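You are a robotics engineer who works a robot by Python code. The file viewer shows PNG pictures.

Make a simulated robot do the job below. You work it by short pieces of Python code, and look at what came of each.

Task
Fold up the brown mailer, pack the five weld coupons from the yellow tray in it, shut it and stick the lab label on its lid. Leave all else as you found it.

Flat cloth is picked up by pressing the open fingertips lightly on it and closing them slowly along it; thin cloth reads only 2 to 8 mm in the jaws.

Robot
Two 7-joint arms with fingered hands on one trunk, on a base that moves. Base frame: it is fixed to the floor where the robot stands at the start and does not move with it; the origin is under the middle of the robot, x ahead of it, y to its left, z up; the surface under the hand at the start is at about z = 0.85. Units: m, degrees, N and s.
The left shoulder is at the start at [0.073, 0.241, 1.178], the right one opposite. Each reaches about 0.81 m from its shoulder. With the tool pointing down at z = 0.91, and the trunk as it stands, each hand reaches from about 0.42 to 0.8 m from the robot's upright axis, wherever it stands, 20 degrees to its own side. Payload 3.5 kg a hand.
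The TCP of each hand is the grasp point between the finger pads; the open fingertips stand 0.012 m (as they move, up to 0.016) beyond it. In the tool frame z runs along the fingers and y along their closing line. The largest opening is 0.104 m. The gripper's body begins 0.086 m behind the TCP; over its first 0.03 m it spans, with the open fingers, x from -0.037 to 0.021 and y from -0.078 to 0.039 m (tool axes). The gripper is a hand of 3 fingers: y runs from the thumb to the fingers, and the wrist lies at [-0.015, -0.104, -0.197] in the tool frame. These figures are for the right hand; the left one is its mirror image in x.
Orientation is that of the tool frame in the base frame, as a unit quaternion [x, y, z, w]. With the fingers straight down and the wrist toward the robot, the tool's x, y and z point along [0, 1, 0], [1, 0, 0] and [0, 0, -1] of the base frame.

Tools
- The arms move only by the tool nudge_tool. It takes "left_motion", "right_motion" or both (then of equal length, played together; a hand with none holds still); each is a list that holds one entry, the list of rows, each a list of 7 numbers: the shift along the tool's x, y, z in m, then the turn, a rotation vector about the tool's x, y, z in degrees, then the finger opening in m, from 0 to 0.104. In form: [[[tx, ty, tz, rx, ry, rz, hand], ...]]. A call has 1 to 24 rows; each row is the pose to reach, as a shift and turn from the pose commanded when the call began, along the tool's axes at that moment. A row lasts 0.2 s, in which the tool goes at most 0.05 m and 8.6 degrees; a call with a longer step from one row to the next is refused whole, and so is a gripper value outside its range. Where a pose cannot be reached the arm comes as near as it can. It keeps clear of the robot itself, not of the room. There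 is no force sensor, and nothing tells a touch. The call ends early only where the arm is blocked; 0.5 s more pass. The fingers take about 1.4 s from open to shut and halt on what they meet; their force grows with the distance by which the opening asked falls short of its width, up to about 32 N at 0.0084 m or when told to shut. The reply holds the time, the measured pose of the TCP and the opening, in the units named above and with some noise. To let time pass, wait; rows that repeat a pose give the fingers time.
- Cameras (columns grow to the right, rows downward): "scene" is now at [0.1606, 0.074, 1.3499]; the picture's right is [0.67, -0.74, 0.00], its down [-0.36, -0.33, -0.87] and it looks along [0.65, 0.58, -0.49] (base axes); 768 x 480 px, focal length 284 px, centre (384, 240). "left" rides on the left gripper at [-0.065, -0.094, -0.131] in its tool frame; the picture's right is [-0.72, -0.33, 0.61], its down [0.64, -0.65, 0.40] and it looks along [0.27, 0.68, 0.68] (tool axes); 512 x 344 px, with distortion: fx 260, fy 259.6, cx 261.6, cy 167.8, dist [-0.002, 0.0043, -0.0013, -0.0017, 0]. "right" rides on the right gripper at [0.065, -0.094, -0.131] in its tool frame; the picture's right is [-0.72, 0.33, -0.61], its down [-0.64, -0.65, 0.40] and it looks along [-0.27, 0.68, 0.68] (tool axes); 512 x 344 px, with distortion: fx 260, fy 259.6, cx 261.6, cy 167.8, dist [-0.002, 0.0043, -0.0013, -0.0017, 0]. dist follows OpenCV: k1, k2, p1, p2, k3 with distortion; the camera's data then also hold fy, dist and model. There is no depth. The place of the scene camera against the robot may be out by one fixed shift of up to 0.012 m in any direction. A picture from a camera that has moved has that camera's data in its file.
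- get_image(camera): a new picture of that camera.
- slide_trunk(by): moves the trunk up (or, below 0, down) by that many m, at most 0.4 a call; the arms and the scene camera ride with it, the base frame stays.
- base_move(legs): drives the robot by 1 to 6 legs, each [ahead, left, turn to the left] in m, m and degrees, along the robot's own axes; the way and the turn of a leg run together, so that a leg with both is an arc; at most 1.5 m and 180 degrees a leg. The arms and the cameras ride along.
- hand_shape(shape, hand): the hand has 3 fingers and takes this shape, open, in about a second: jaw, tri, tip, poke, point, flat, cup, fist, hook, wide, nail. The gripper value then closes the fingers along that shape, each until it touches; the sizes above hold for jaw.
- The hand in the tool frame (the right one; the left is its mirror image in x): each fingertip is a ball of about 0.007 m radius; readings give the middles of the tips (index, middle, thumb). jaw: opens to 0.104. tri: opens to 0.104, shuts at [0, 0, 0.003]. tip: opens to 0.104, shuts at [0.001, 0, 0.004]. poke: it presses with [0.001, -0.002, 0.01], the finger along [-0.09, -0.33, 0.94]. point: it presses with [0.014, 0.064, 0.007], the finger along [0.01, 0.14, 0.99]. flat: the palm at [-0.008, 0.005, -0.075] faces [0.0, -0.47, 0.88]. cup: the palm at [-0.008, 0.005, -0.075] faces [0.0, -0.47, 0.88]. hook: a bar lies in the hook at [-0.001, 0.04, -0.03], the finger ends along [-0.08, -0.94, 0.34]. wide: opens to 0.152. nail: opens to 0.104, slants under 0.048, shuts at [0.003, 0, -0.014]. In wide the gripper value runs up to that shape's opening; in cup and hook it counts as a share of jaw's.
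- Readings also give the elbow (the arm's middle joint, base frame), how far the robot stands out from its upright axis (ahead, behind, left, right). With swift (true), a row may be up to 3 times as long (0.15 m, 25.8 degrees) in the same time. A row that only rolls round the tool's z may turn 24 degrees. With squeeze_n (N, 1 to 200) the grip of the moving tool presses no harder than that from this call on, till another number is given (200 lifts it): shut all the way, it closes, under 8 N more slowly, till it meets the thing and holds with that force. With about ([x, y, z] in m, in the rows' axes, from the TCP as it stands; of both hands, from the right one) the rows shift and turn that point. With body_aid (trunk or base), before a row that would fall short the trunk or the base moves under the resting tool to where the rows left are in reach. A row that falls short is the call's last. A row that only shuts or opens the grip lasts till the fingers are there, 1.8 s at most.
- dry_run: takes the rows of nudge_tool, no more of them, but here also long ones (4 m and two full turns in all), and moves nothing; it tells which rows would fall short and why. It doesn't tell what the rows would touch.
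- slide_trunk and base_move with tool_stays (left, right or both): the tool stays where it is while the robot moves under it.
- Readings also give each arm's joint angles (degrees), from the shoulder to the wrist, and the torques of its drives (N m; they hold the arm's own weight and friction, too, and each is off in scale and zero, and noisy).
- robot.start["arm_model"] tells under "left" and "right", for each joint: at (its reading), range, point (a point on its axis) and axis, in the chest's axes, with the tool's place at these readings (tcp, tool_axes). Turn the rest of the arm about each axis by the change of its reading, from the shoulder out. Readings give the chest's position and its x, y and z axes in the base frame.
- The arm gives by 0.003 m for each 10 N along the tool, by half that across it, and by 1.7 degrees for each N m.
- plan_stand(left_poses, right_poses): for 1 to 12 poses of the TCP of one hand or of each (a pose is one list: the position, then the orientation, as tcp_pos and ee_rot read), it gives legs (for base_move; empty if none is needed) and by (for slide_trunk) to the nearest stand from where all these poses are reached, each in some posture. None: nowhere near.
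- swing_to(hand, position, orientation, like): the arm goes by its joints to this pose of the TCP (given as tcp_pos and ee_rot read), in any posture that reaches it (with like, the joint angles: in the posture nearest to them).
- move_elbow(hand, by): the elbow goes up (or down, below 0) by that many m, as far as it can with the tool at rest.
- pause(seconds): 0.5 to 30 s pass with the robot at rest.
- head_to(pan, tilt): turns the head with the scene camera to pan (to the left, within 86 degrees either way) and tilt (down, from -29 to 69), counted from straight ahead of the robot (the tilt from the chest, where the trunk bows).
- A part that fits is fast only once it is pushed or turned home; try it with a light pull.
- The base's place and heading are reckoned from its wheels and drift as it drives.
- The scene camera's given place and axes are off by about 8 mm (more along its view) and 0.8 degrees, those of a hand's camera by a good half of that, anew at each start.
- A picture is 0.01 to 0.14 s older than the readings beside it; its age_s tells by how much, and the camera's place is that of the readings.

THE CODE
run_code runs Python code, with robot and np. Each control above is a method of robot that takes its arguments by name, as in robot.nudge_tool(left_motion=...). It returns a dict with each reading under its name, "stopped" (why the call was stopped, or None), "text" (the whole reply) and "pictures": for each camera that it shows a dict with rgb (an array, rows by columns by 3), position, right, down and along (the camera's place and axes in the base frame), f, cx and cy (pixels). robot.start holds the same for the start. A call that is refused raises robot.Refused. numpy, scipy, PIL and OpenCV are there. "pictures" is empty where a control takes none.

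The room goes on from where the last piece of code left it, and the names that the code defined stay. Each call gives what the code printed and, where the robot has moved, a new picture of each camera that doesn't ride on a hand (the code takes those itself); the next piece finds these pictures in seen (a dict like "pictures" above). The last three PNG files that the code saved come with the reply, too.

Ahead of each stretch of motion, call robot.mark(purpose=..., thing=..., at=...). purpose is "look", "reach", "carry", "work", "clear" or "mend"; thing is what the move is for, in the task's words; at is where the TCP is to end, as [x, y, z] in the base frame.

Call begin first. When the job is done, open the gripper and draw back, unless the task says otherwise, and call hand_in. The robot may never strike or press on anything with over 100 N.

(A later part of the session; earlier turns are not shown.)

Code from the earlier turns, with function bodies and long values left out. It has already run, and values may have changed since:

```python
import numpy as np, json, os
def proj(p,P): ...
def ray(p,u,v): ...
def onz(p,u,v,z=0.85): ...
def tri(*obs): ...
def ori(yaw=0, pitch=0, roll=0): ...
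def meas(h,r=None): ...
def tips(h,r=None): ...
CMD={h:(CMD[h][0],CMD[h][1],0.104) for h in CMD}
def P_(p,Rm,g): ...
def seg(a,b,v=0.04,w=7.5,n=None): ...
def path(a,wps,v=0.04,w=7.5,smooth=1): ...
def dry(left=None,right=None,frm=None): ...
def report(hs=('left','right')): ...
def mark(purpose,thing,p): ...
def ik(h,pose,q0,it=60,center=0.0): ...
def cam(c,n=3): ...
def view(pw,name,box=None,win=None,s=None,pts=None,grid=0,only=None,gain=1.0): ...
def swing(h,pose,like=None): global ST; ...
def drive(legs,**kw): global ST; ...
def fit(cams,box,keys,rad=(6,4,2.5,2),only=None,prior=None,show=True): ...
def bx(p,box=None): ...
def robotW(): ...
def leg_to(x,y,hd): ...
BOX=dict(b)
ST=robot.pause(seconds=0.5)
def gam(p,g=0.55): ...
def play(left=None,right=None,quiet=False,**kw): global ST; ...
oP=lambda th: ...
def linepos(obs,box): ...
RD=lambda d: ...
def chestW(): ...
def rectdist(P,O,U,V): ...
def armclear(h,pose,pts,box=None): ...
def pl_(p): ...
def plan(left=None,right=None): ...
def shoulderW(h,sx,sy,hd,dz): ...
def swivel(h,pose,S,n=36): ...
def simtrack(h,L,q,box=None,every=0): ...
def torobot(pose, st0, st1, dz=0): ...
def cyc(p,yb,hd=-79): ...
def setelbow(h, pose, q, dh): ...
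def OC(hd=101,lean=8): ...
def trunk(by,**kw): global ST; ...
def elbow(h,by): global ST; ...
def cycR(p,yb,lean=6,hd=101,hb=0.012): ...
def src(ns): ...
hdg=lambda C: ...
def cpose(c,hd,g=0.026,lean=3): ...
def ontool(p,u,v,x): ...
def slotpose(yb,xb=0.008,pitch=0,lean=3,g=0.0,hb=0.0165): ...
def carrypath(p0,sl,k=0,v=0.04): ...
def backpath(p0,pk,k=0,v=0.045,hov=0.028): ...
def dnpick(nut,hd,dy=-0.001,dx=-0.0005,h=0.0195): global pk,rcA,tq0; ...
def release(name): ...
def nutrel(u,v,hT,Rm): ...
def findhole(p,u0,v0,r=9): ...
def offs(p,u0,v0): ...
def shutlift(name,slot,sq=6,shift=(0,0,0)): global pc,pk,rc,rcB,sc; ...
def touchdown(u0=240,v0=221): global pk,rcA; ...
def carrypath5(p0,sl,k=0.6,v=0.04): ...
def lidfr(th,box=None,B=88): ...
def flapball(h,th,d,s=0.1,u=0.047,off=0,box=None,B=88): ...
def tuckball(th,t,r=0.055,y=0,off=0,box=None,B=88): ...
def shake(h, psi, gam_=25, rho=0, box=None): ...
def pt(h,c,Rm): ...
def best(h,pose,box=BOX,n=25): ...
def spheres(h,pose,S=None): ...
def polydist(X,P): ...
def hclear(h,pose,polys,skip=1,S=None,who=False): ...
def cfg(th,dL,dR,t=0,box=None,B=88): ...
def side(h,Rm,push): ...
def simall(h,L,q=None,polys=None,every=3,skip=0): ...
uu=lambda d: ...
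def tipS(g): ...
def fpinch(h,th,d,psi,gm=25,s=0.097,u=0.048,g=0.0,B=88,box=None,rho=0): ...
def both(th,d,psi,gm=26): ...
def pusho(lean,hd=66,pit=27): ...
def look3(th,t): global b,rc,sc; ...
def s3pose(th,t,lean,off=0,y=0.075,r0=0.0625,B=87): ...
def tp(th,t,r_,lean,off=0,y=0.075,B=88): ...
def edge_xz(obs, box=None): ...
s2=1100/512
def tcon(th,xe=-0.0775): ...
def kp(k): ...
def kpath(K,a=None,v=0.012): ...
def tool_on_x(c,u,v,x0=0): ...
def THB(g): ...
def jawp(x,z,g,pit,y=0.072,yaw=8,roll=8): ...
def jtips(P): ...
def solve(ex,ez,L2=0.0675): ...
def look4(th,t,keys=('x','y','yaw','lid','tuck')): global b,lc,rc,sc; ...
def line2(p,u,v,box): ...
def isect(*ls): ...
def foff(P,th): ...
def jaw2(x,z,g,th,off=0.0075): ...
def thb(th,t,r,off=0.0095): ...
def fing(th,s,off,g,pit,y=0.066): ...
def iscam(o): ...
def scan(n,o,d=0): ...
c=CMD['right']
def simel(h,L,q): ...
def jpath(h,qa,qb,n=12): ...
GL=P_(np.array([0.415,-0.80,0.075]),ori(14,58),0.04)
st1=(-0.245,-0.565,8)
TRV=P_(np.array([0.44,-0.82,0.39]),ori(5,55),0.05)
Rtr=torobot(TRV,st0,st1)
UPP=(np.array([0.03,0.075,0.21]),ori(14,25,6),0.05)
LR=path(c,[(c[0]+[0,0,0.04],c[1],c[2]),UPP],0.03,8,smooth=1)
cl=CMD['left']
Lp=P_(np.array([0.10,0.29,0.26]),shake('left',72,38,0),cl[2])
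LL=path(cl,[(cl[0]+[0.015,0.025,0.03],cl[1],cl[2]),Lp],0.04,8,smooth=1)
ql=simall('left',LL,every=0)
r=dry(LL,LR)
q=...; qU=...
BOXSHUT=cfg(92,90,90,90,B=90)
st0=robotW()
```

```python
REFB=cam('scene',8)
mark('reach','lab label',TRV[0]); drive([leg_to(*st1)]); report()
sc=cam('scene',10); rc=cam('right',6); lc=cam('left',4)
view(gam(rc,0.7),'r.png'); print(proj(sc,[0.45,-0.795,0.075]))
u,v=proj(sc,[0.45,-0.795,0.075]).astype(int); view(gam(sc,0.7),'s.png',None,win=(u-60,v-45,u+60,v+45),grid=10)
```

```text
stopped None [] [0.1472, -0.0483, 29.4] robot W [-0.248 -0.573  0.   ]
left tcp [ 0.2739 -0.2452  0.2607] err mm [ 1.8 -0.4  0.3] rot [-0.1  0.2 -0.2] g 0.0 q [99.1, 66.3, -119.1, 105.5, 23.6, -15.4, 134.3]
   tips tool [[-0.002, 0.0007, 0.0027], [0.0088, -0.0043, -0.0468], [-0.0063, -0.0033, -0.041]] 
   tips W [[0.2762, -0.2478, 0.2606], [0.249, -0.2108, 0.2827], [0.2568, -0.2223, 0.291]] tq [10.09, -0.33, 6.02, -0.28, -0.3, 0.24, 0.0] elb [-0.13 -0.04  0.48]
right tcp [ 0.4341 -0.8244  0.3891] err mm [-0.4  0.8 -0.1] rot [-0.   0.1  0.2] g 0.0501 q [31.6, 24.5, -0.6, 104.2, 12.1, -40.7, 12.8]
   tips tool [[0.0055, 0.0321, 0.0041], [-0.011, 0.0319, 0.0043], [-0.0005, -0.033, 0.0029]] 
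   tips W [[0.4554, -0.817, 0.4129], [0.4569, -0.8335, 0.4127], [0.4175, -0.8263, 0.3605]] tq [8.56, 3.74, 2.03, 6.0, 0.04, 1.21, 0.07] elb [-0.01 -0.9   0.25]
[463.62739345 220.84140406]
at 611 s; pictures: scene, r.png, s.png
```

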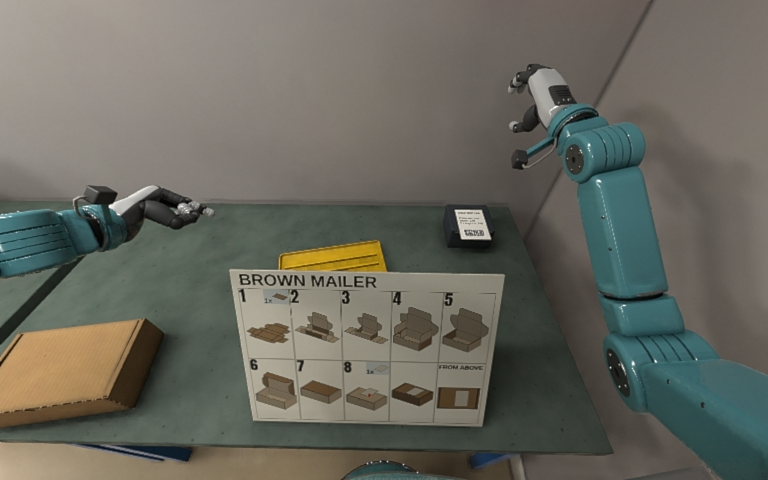

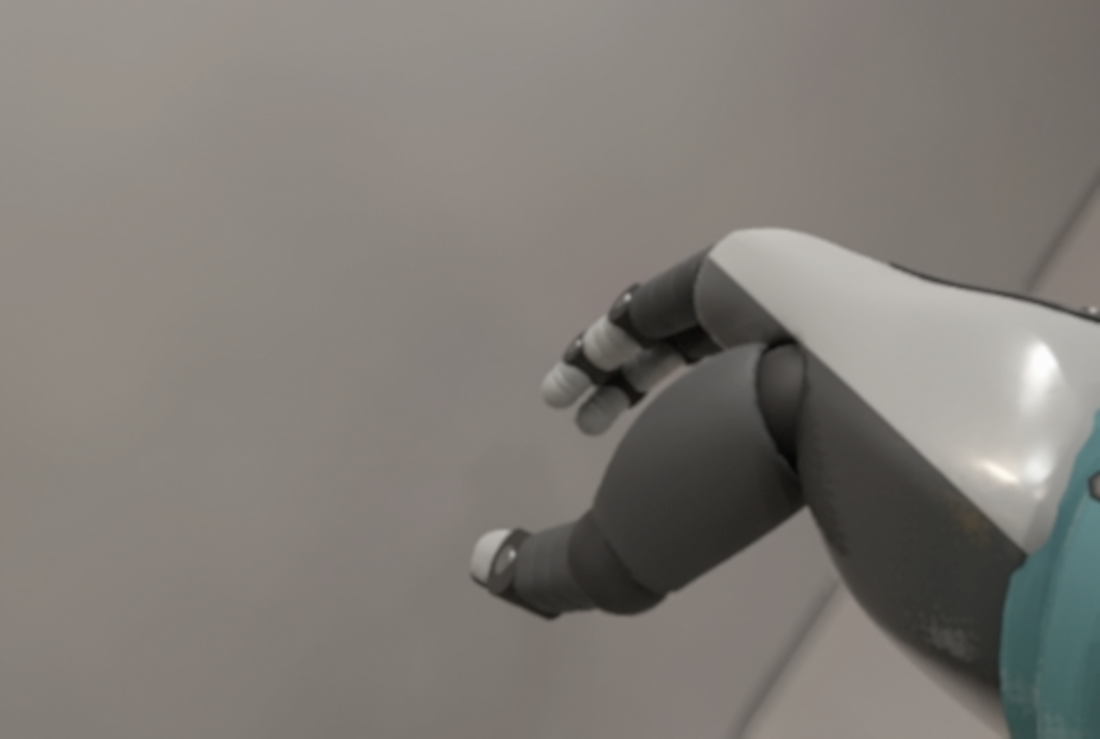

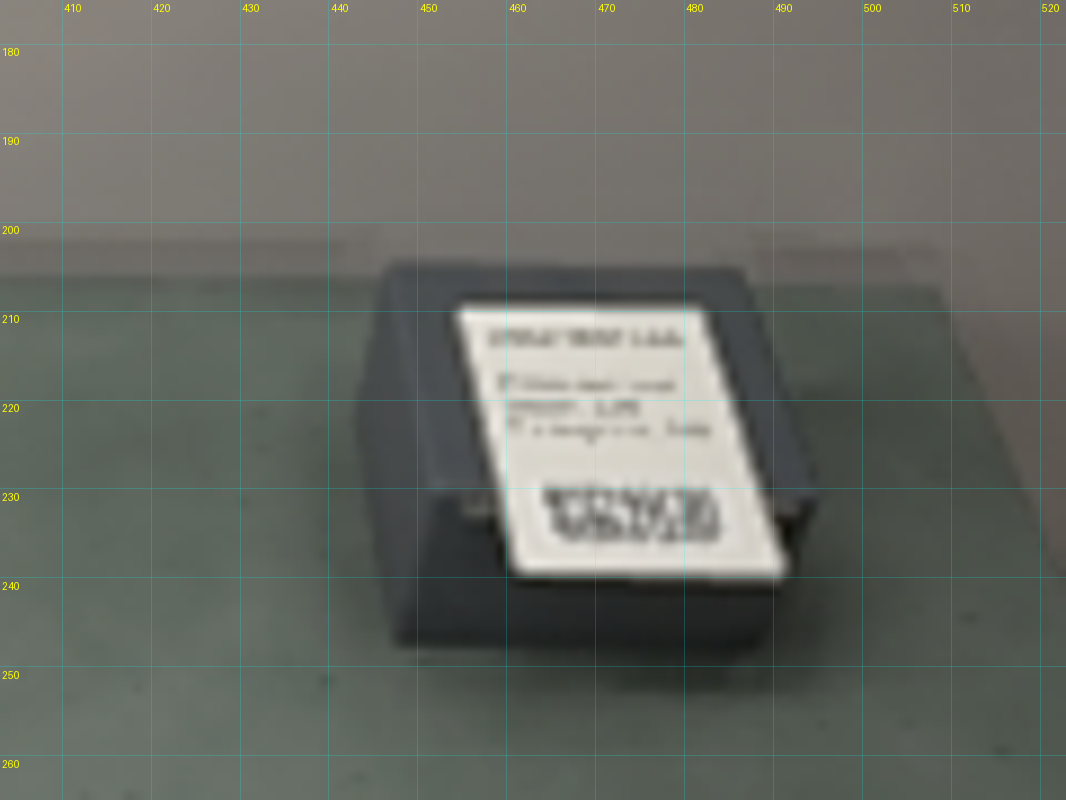

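```python
A=onz(sc,447.5,247.7,0); B=onz(sc,487.5,248,0); print('block near bottom',A,B)
# height from the near-left vertical edge
o,d=ray(sc,452,230.5); k=((A[:2]-o[:2])@d[:2])/(d[:2]@d[:2]); print('top near-left',o+k*d)
o,d=ray(sc,495,231); k=((B[:2]-o[:2])@d[:2])/(d[:2]@d[:2]); print('top near-right',o+k*d)
for z in(0.065,0.075,0.085): print(z,[np.round(onz(sc,u,v,z)[:2],4).tolist() for u,v in((454.3,209.3),(481.8,209.6),(491.5,240),(460.8,239.8))])
print('board BL',onz(sc,252.5,420,0),'BR',onz(sc,483,426.5,0),'TL',onz(sc,229.5,269.5,0.258),'TR',onz(sc,505,274,0.258))
print('bench corner',onz(sc,612,452,0),onz(sc,508,207,0))
b=fit([sc],BOXSHUT,['x','y','yaw'],rad=(8,5,3,2))
view(sc,'a.png',None,win=(335,355,490,430))
view(sc,'b.png',b,win=(0,300,180,440),only=['lid','F','oR'])
```

```text
block near bottom [ 0.41708872 -0.7575115   0.        ] [ 0.41538772 -0.87282288  0.        ]
top near-left [ 0.41696564 -0.75786098  0.0704266 ]
top near-right [ 0.41476069 -0.87392413  0.07022386]
0.065 [[0.5102, -0.7816], [0.5086, -0.8623], [0.3865, -0.8584], [0.3876, -0.7771]]
0.075 [[0.4987, -0.7777], [0.497, -0.857], [0.3772, -0.8531], [0.3783, -0.7733]]
0.085 [[0.4871, -0.7738], [0.4855, -0.8516], [0.3679, -0.8478], [0.369, -0.7695]]
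board BL [-0.00680208 -0.32692309  0.        ] BR [-0.02018545 -0.7525045   0.        ] TL [ 0.14646973 -0.33045495  0.258     ] TR [ 0.13557756 -0.7579268   0.258     ]
bench corner [-5.95651085e-02 -9.68856882e-01  1.11022302e-16] [ 0.59611093 -0.98759878  0.        ]
{'x': 0.0718, 'y': 0.0257, 'yaw': 7.5} n [294] med 0.29
at 611 s; pictures: a.png, b.png
```

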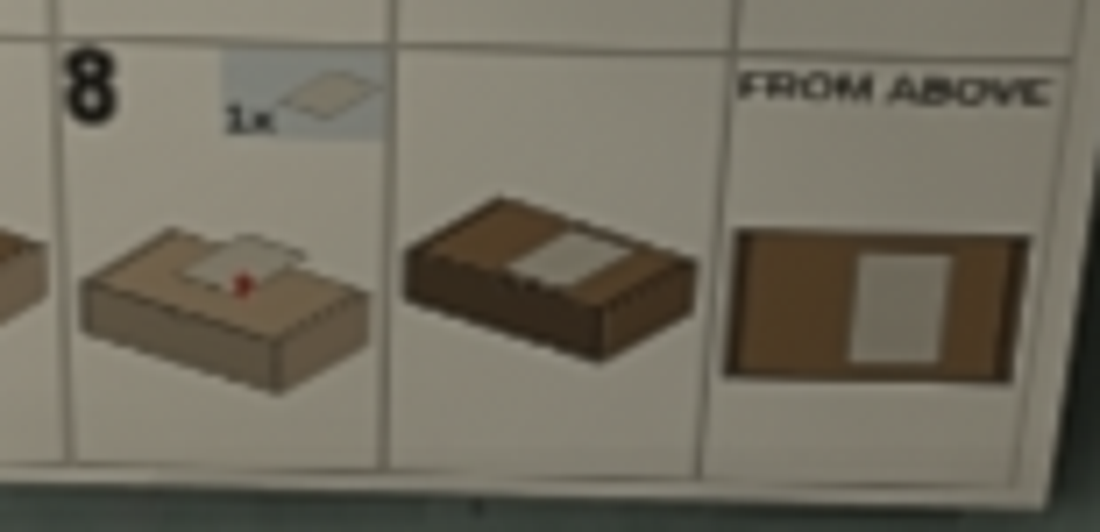

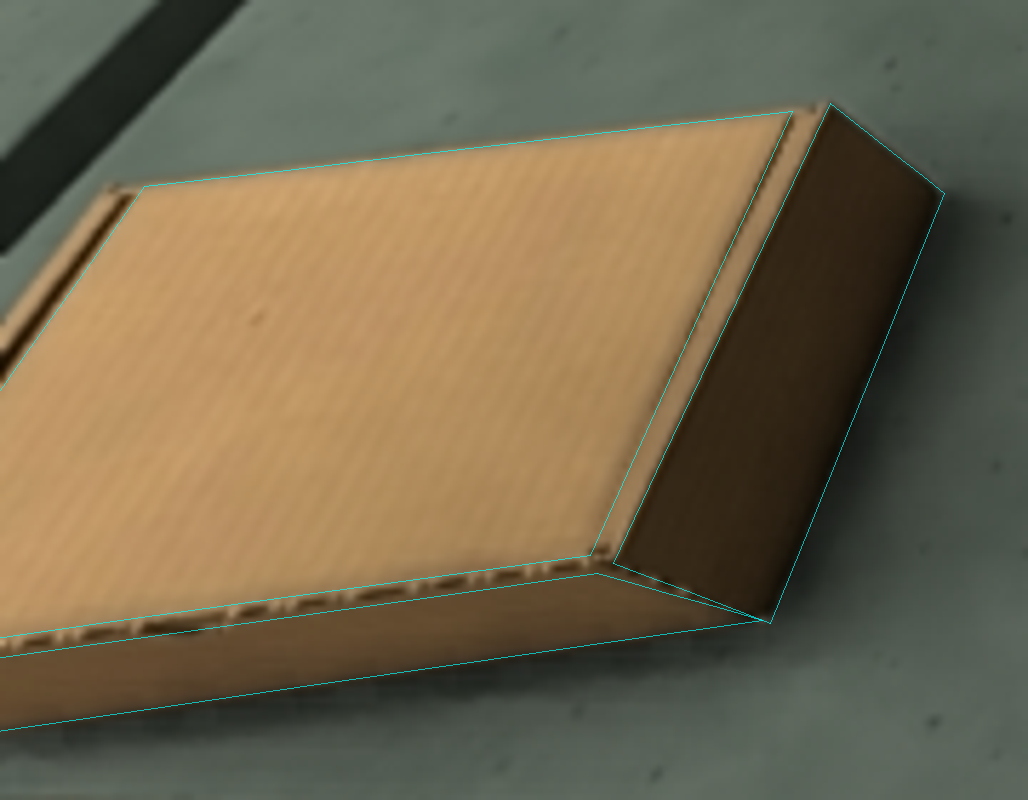

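```python
BBL=np.array([-0.012,-0.33,0]); BU=np.array([0.155,0,0.258]); BV=np.array([0,-0.43,0.])
GO=ori(8,62); PRE=P_(np.array([0.352,-0.821,0.076]),GO,0.04)
Ld=path(CMD['right'],[P_(np.array([0.435,-0.845,0.33]),ori(4,56),0.045),P_(np.array([0.41,-0.85,0.21]),ori(5,58),0.04),P_(np.array([0.35,-0.83,0.115]),ori(8,61),0.04),PRE],0.04,8)
q2,o2=simel('right',Ld+[P_(np.array([0.394,-0.815,0.075]),GO,0.04)],np.array(ST['right_joint angles'])); print(o2)
simall('right',Ld,every=2)
r=dry(right=Ld)
if 'every row' in r['text'] and o2['bd']>0.035 and o2['ely']>-0.96:
    mark('reach','lab label',PRE[0]); play(right=Ld)
    sc=cam('scene',8); rc=cam('right',6)
    LBC=np.array([[0.503,-0.779,0.071],[0.5015,-0.859,0.071],[0.381,-0.855,0.071],[0.382,-0.775,0.071]])
    view(gam(rc,0.7),'r.png',None,pts=list(tips('right'))); print(np.round(proj(rc,LBC),1))
    view(gam(sc,0.7),'s.png',None,win=(410,180,560,330),pts=list(tips('right')),grid=10)
```

```text
{'ely': np.float64(-0.908), 'bd': np.float64(0.055), 'e': np.float64(0.0001), 'q4': (56, 102), 'el_end': array([-0.07, -0.86,  0.2 ]), 'q': array([16, 15, -5, 56,  7, 31,  9])}
    0 [ 0.435 -0.835  0.36 ] [ 28  25   1 102  12 -35  13] elb [-0.02 -0.91  0.24] 0.097 (9,)
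    2 [ 0.429 -0.846  0.3  ] [ 20  24   2  98  11 -23  12] elb [-0.05 -0.91  0.23] 0.084 (9,)
    4 [ 0.416 -0.849  0.24 ] [ 14  22   2  93  10 -11  11] elb [-0.08 -0.9   0.21] 0.079 (9,)
    6 [ 0.39  -0.843  0.178] [ 8 20  1 87 10  3 10] elb [-0.11 -0.9   0.2 ] 0.078 (9,)
    8 [ 0.355 -0.831  0.118] [ 4 18 -1 80  9 17 10] elb [-0.13 -0.89  0.19] 0.072 (9,)
    10 [ 0.352 -0.821  0.076] [ 6 16 -3 68  8 28  9] elb [-0.12 -0.88  0.19] 0.062 (9,)
right 11 {'cl': (9,), 'bd': np.float64(0.062), 'mg': 39, 'e': np.float64(0.0), 'dq': 7}
every row is in reach
right fingertips at the last pose, as now bent (base frame): [[0.809, -0.038, 0.953], [0.818, -0.053, 0.953], [0.785, -0.059, 0.896]]
right tcp [ 0.3523 -0.8211  0.0757] err mm [ 0.3 -0.1 -0.3] rot [-0.1 -0.1  0.4] g 0.0413 q [6.4, 15.7, -2.9, 67.6, 7.6, 28.1, 8.7]
   tips tool [[0.0062, 0.027, 0.0036], [-0.0109, 0.027, 0.0031], [-0.0003, -0.0282, 0.0026]] 
   tips W [[0.3671, -0.8126, 0.0979], [0.3691, -0.8296, 0.0981], [0.3416, -0.823, 0.0496]] tq [5.33, 3.26, 1.04, 7.08, 0.21, 1.01, 0.16] elb [-0.12 -0.88  0.19]
[[193.4 193.8]
 [245.5 233.4]
 [275.5 246.1]
 [194.4 183.8]]
at 614 s; pictures: scene, r.png, s.png
```

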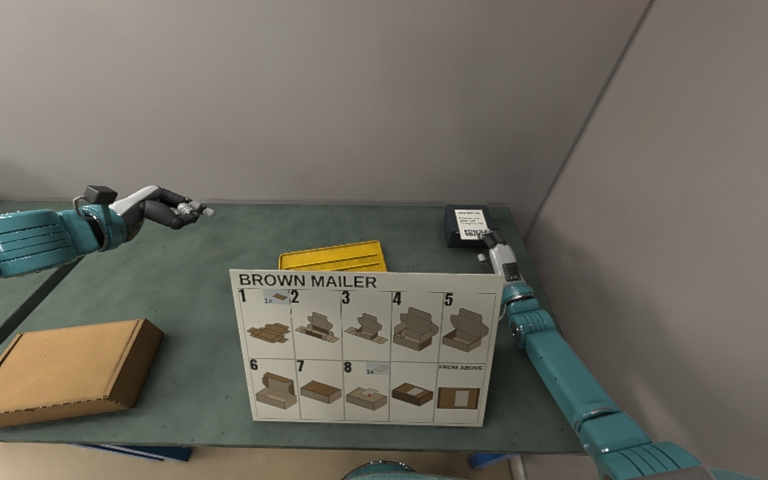

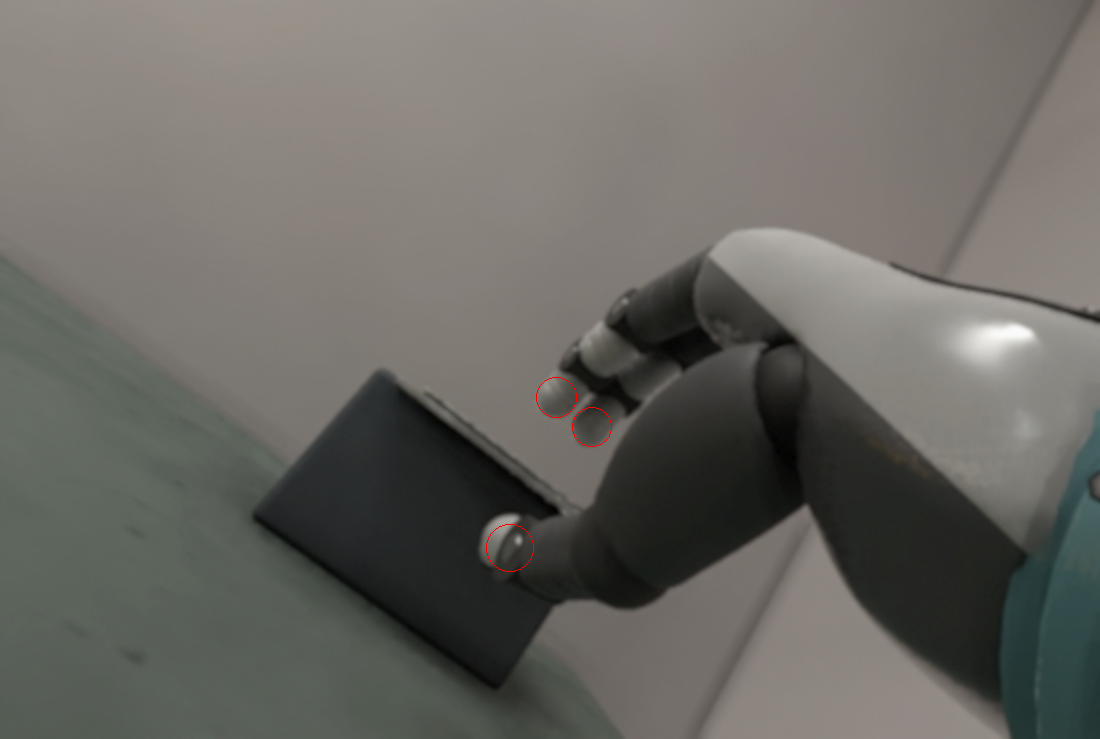

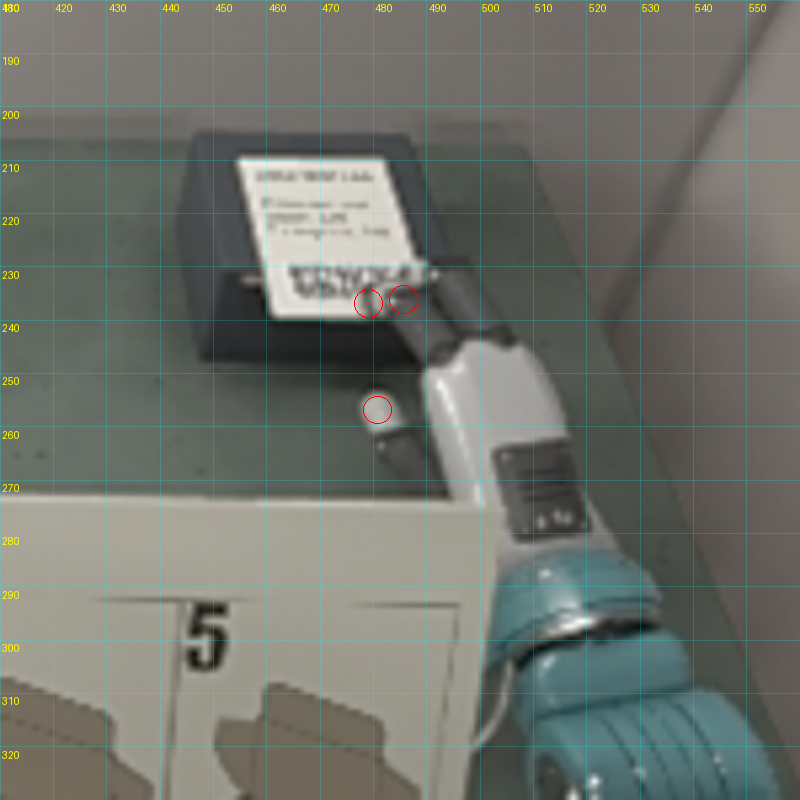

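```python
view(gam(rc,0.6),'r.png',None,win=(165,160,285,260),grid=5)
print('near-left',tri((rc,199.0,181.3),(sc,460.8,239.8)))
print('block top-left',tri((rc,383/s2,368/s2),(sc,452,230.5)),'bottom-left',tri((rc,253/s2,516/s2),(sc,447.5,247.7)),'bottom-right',tri((rc,497/s2,688/s2),(sc,487.5,248)))
```

```text
near-left (array([ 0.37987973, -0.77517592,  0.07390098]), [0.0014, 0.0014])
block top-left (array([ 0.41396669, -0.75681356,  0.07368451]), [0.0002, 0.0002]) bottom-left (array([ 0.41472301, -0.75656547,  0.00287143]), [0.0, 0.0]) bottom-right (array([ 0.41349957, -0.87127133,  0.00245371]), [0.0003, 0.0003])
at 614 s; pictures: r.png
```

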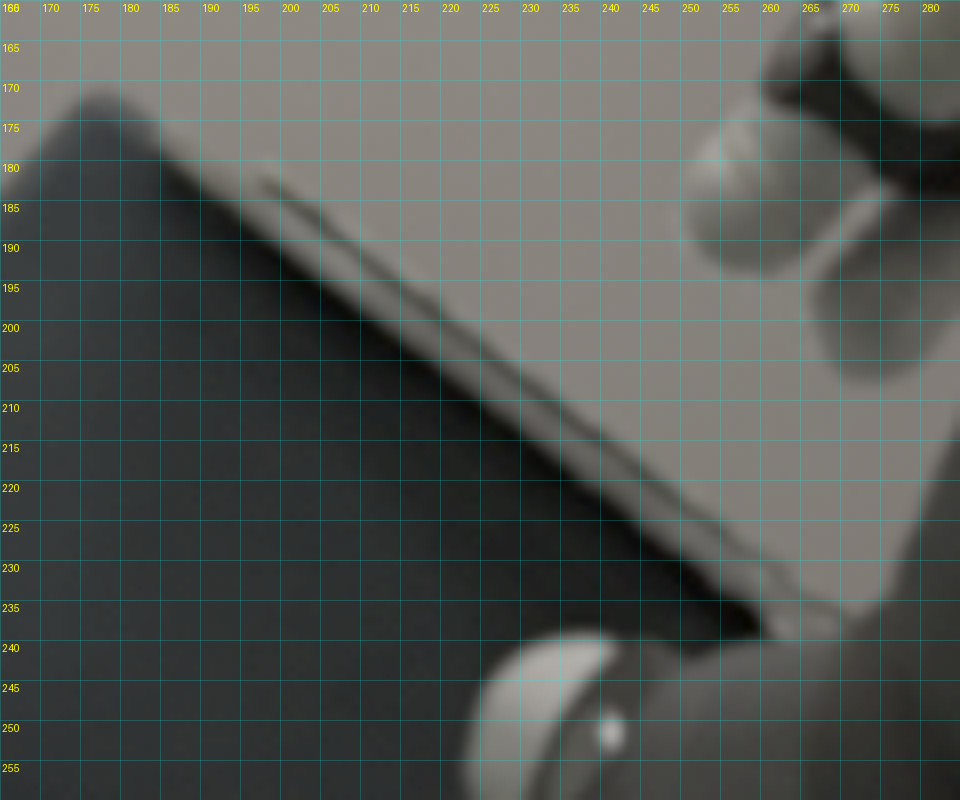

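```python
GL=P_(np.array([0.392,-0.8155,0.0775]),GO,0.034)
L=seg(CMD['right'],GL,0.014)+[(GL[0],GL[1],0.0)]*2
mark('reach','lab label',GL[0]); play(right=L)
sc=cam('scene',8); rc=cam('right',6)
view(gam(rc,0.6),'r.png',None,win=(130,110,380,320),pts=list(tips('right')))
view(gam(sc,0.7),'s.png',None,win=(425,190,525,290),pts=list(tips('right')),grid=10)
```

```text
right tcp [ 0.3923 -0.8157  0.082 ] err mm [ 0.3 -0.2  4.5] rot [ 0.1 -0.5  0.2] g 0.0005 q [15.3, 15.2, -5.0, 57.6, 7.0, 29.9, 9.5]
   tips tool [[0.0062, 0.004, 0.0034], [-0.01, 0.0035, 0.0024], [0.0013, -0.0073, 0.001]] 
   tips W [[0.3962, -0.8089, 0.084], [0.3974, -0.8251, 0.084], [0.3896, -0.8148, 0.0751]] tq [3.12, 2.25, -0.16, 2.74, -0.14, -1.13, -0.1] elb [-0.08 -0.87  0.2 ]
at 617 s; pictures: scene, r.png, s.png
```

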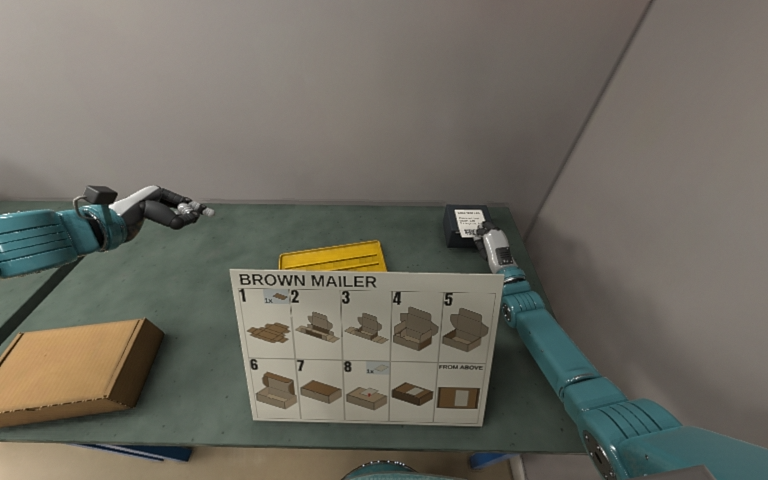

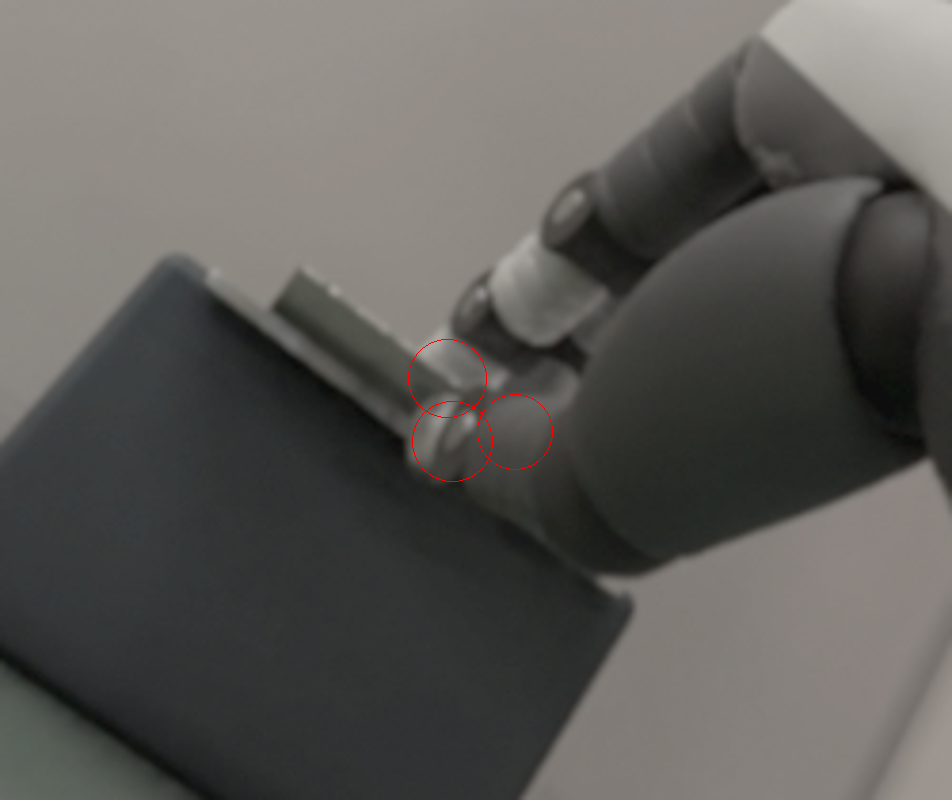

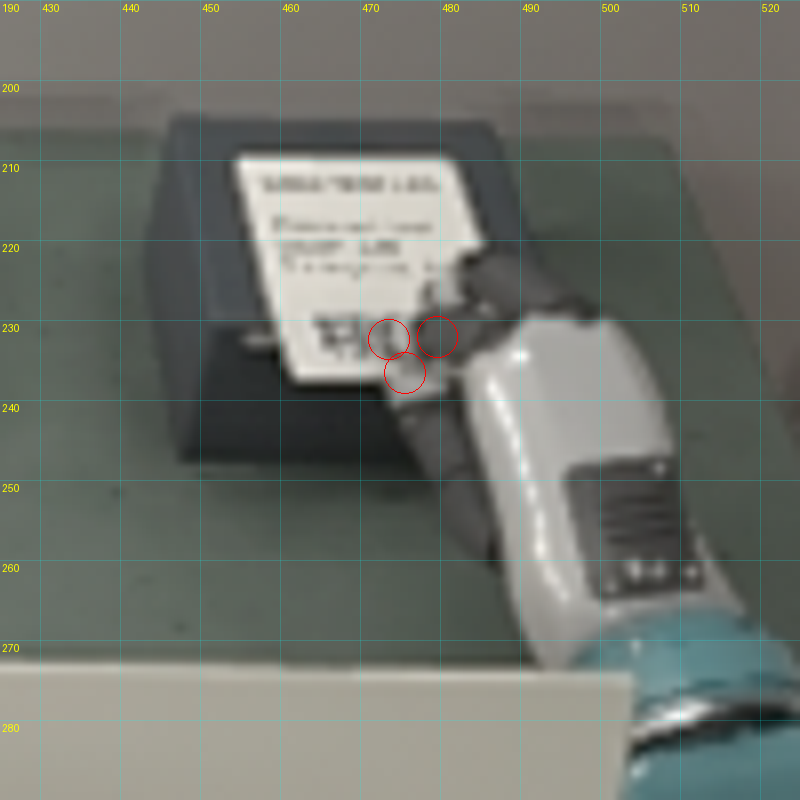

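```python
c=CMD['right']; L=[(c[0]+[dx,0,dz],c[1],0.0) for dx,dz in((0,0.008),(0.002,0.018),(0.005,0.03),(0.009,0.043),(0.014,0.057),(0.02,0.072),(0.025,0.088),(0.028,0.105))]
mark('carry','lab label',L[-1][0]); play(right=L)
sc=cam('scene',8); rc=cam('right',6)
view(gam(rc,0.6),'r.png',None,pts=list(tips('right')))
view(gam(sc,0.7),'s.png',None,win=(425,160,545,270),pts=list(tips('right')),grid=10)
```

```text
right tcp [ 0.4199 -0.8151  0.1823] err mm [-0.1  0.4 -0.2] rot [-0.1  0.1  0.3] g 0.0002 q [15.2, 18.6, -3.0, 78.9, 8.4, 8.0, 10.4]
   tips tool [[0.0056, 0.0031, 0.0031], [-0.0095, 0.0033, 0.003], [-0.0001, -0.0057, 0.0007]] 
   tips W [[0.4233, -0.8089, 0.1836], [0.4255, -0.8239, 0.1838], [0.4179, -0.8155, 0.1769]] tq [7.16, 3.86, 1.82, 7.59, 0.15, 1.13, 0.09] elb [-0.08 -0.88  0.21]
at 619 s; pictures: scene, r.png, s.png
```

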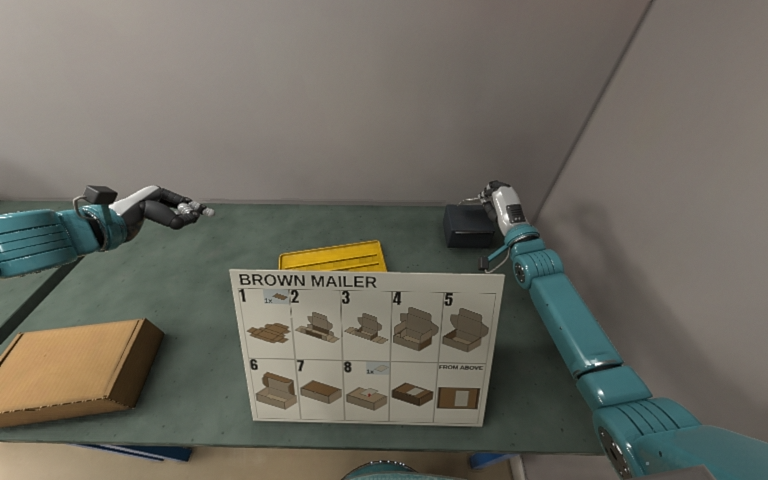

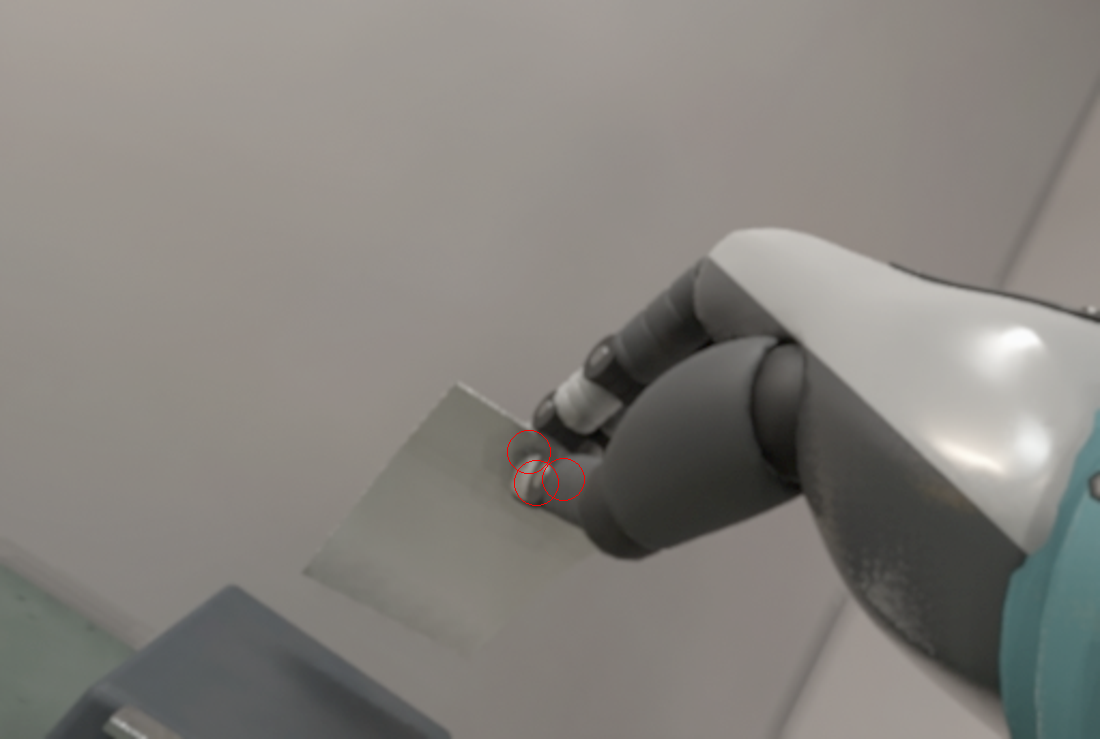

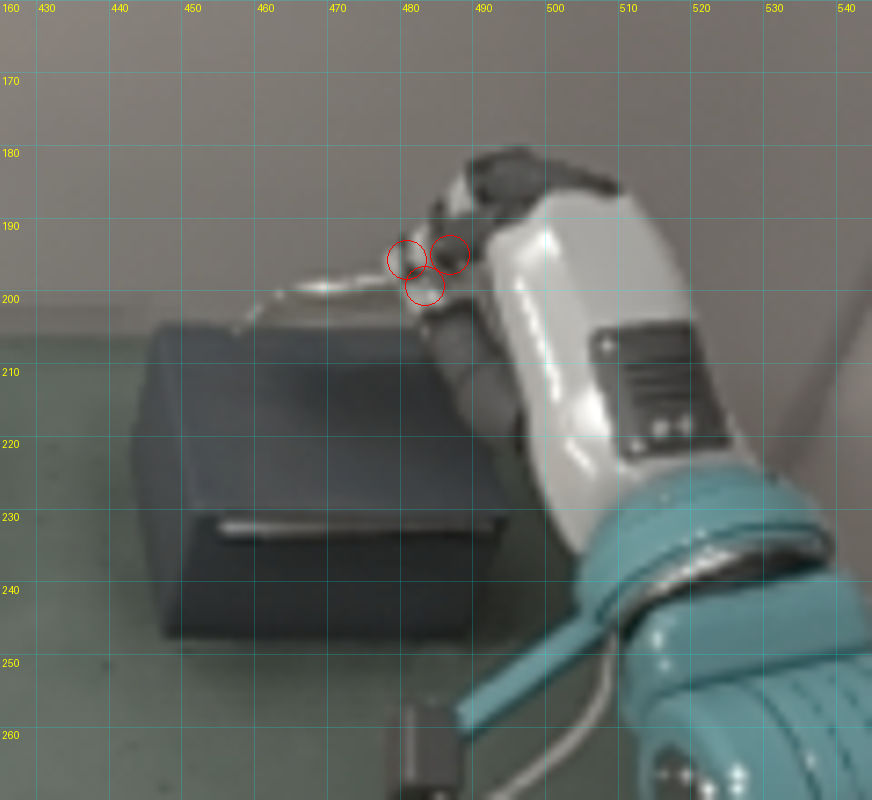

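```python
view(gam(rc,0.6),'r.png',None,win=(130,165,300,320),grid=10,gain=1.3)
p,Rm,g=meas('right')
FLp,e=tri((rc,303/s2,573.5/s2),(sc,457.2,205.8)); print('far-left',FLp,e,'tool',Rm.T@(FLp-p))
NLp,e=tri((rc,457/s2,381/s2),(sc,469,199.3)); print('near-left',NLp,e,'tool',Rm.T@(NLp-p),np.linalg.norm(FLp-NLp))
```

```text
far-left [ 0.48063148 -0.77805227  0.10405673] [0.001, 0.001] tool [ 0.0279422  -0.03821658  0.09451998]
near-left [ 0.40809942 -0.77660366  0.18497912] [0.0002, 0.0002] tool [ 0.03975604 -0.00050836 -0.00672208] 0.10868040946561108
at 619 s; pictures: r.png
```

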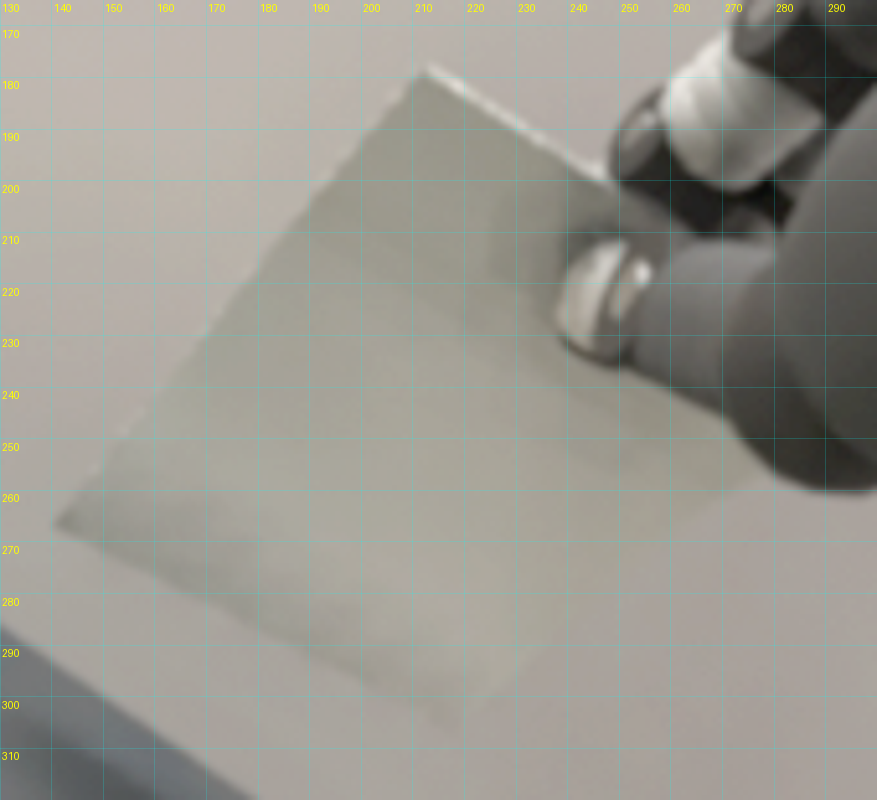

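```python
st0=robotW(); TRV=P_(np.array([0.44,-0.825,0.39]),ori(6,58),0.0)
LU=path(CMD['right'],[P_(np.array([0.43,-0.842,0.26]),ori(6,61),0.0),P_(np.array([0.44,-0.842,0.33]),ori(6,59),0.0),TRV],0.04,8)
SIM=None; qT,o=simel('right',LU,np.array(ST['right_joint angles'])); print(o)
BOX.update(x=0.0712,y=0.0255,yaw=7.6)
LY=-0.02; HD=BOX['yaw']+8
def rp(x,z,pit=62,g=0.0,y=LY): return P_(bx([x,y,z]),ori(HD,pit),g)
def lp(x,y,z,psi=85,gm=45): return pt('left',bx([x,y,z]),shake('left',psi,gm,0))
for st2 in((-0.46,0.04,5),(-0.45,0.08,5),(-0.44,0.0,8),(-0.47,0.1,0)):
    SIM=(st2[0]-st0[0],st2[1]-st0[1],st2[2]-st0[2],0)
    a=torobot(TRV,st2,st0); al=torobot(CMD['left'],st2,st0)
    L=path(a,[(np.array([0.13,-0.09,0.30]),ori(HD-3,62),0.0),rp(-0.02,0.18),rp(-0.02,0.15),rp(-0.042,0.107),rp(-0.09,0.11)],0.04,8)
    print(st2,np.round(a[0],2)); simall('right',L,q=qT,every=0); print(simel('right',L[:-2],qT)[1])
    Ll=path(al,[lp(0.045,LY,0.16),lp(0.045,LY,0.082),lp(-0.05,LY,0.082)],0.04,8); simall('left',Ll,every=0)
SIM=None
```

```text
{'ely': np.float64(-0.917), 'bd': np.float64(0.067), 'e': np.float64(0.0), 'q4': (83, 102), 'el_end': array([-0.01, -0.91,  0.25]), 'q': array([ 31,  26,  -2, 102,  13, -34,  14])}
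(-0.46, 0.04, 5) [ 0.22 -0.24  0.39]
right 15 {'cl': (9,), 'bd': np.float64(0.145), 'mg': 14, 'e': np.float64(0.0), 'dq': 6}
{'ely': np.float64(-0.295), 'bd': np.float64(0.145), 'e': np.float64(0.0), 'q4': (93, 114), 'el_end': array([-0.44, -0.15,  0.18]), 'q': array([-10,  -9,  -9,  93, -15,  18,   4])}
left 14 {'cl': (9,), 'bd': np.float64(0.303), 'mg': 26, 'e': np.float64(0.0001), 'dq': 8}
(-0.45, 0.08, 5) [ 0.23 -0.2   0.39]
right 15 {'cl': (9,), 'bd': np.float64(0.169), 'mg': 21, 'e': np.float64(0.0), 'dq': 6}
{'ely': np.float64(-0.263), 'bd': np.float64(0.169), 'e': np.float64(0.0), 'q4': (97, 116), 'el_end': array([-0.44, -0.14,  0.18]), 'q': array([-13,  -2,  -9,  97,  -9,  17,   5])}
left 15 {'cl': (9,), 'bd': np.float64(0.303), 'mg': 25, 'e': np.float64(0.0001), 'dq': 8}
(-0.44, 0.0, 8) [ 0.25 -0.24  0.39]
right 16 {'cl': (9,), 'bd': np.float64(0.138), 'mg': 6, 'e': np.float64(0.0), 'dq': 6}
{'ely': np.float64(-0.323), 'bd': np.float64(0.138), 'e': np.float64(0.0), 'q4': (94, 119), 'el_end': array([-0.44, -0.15,  0.2 ]), 'q': array([-15, -17,  -7,  94, -23,  21,   5])}
left 14 {'cl': (9,), 'bd': np.float64(0.303), 'mg': 28, 'e': np.float64(0.0001), 'dq': 8}
(-0.47, 0.1, 0) [ 0.18 -0.24  0.39]
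right 15 {'cl': (9,), 'bd': np.float64(0.139), 'mg': 25, 'e': np.float64(0.0), 'dq': 5}
{'ely': np.float64(-0.259), 'bd': np.float64(0.139), 'e': np.float64(0.0), 'q4': (91, 108), 'el_end': array([-0.45, -0.14,  0.18]), 'q': array([ -5,   3, -14,  91,  -3,  16,   4])}
left 14 {'cl': (9,), 'bd': np.float64(0.303), 'mg': 23, 'e': np.float64(0.0001), 'dq': 8}
at 619 s; pictures: none, as the robot has not moved
```

```python
st2=(-0.465,0.12,2)
mark('carry','lab label',TRV[0]); play(right=LU)
st0=robotW(); mn=9
for s in np.linspace(0,1,15):
    stx=tuple(np.array(st0)+(np.array(st2)-np.array(st0))*s); SIM=(stx[0]-st0[0],stx[1]-st0[1],stx[2]-st0[2],0)
    P=torobot(CMD['right'],stx,st0); qq,e,pts=ik('right',P,ST['right_joint angles']); mn=min(mn,armclear('right',P,pts)[0])
SIM=None; print('ride clearance',mn)
if mn>0.035:
    mark('carry','lab label',torobot(TRV,st2,st0)[0]); drive([leg_to(*st2)]); report()
    sc=cam('scene',8); rc=cam('right',6); lc=cam('left',4)
    b=fit([sc],cfg(92,90,90,90,B=90),['x','y','yaw'],rad=(10,7,5,3,2))
    view(gam(rc,0.7),'r.png'); u,v=proj(sc,bx([0,0,0.05],b)).astype(int); view(gam(sc,0.7),'s.png',b,win=(u-90,v-65,u+90,v+65),only=['lid','F','oL','oR'])
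```

```text
right tcp [ 0.4399 -0.8237  0.3905] err mm [-0.1  1.3  0.5] rot [-0.1  0.  -0.1] g 0.0002 q [31.0, 26.1, -1.8, 102.1, 12.6, -34.4, 14.3]
   tips tool [[0.0071, 0.0029, 0.0033], [-0.0121, 0.0034, 0.0032], [0.0015, -0.0051, 0.001]] 
   tips W [[0.4435, -0.8162, 0.3912], [0.4457, -0.8353, 0.3917], [0.4379, -0.8224, 0.3856]] tq [8.01, 4.45, 2.33, 5.93, 0.12, 1.21, 0.05] elb [-0.01 -0.91  0.25]
ride clearance 0.05745410183603207
stopped None [] [-0.3127, 0.5155, 23.2] robot W [-0.462  0.122  0.   ]
left tcp [0.0922 0.3883 0.26  ] err mm [ 1.7 -0.5  0.1] rot [-0.1  0.2 -0.2] g 0.0 q [99.1, 66.3, -119.1, 105.5, 23.6, -15.4, 134.3]
   tips tool [[-0.002, 0.0007, 0.0027], [0.0088, -0.0043, -0.0468], [-0.0063, -0.0033, -0.041]] 
   tips W [[0.0942, 0.3855, 0.2599], [0.0713, 0.4254, 0.2818], [0.0779, 0.4131, 0.2902]] tq [10.18, -0.12, 6.03, -0.21, -0.31, 0.33, 0.0] elb [-0.29  0.63  0.48]
right tcp [ 0.1952 -0.2067  0.3906] err mm [0.1 1.3 0.5] rot [-0.1  0.  -0.1] g 0.0002 q [30.9, 26.1, -1.8, 102.0, 12.6, -34.2, 14.2]
   tips tool [[0.0049, 0.0017, 0.0042], [-0.0105, 0.0043, 0.0027], [0.0014, -0.0071, 0.0007]] 
   tips W [[0.1997, -0.2018, 0.3898], [0.1998, -0.2172, 0.3928], [0.192, -0.2053, 0.3842]] tq [8.26, 4.13, 2.35, 6.13, -0.12, 0.99, 0.13] elb [-0.26 -0.25  0.25]
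{'x': 0.0715, 'y': 0.017, 'yaw': 6.7} n [490] med 0.58
at 625 s; pictures: scene, r.png, s.png
```

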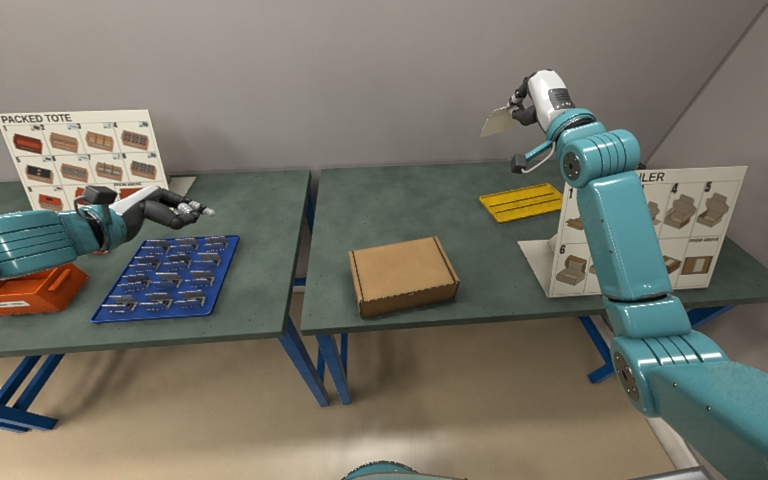

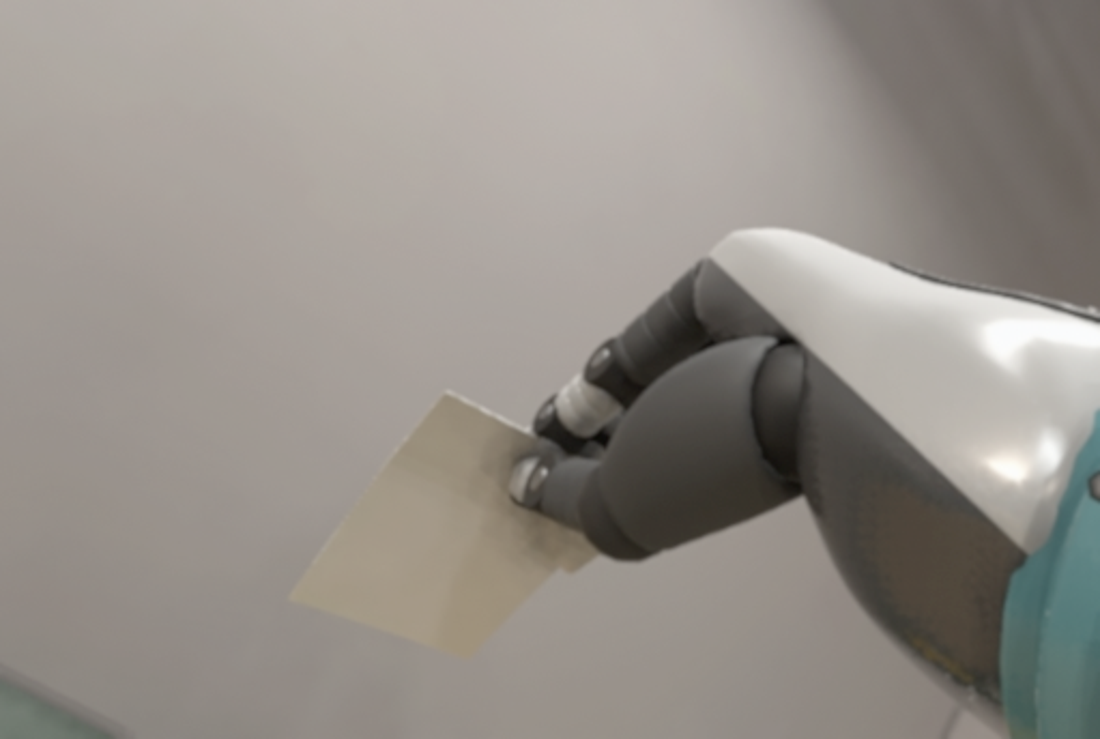

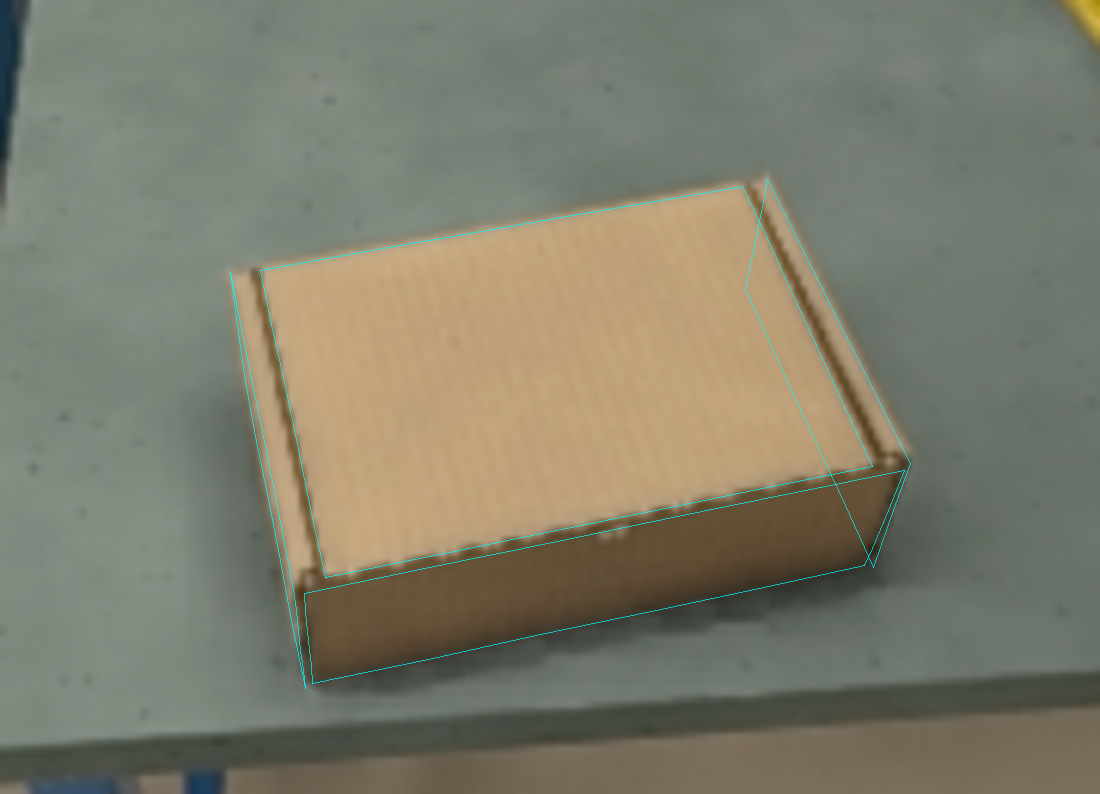

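```python
BOX.update(x=0.0725,y=0.0175,yaw=6.7)
view(gam(sc,0.8),'s.png',None,win=(470,85,540,150),grid=5)
view(gam(rc,0.7),'r.png',None,win=(125,165,300,320),grid=10,gain=1.2)
```

```text
at 625 s; pictures: s.png, r.png
```

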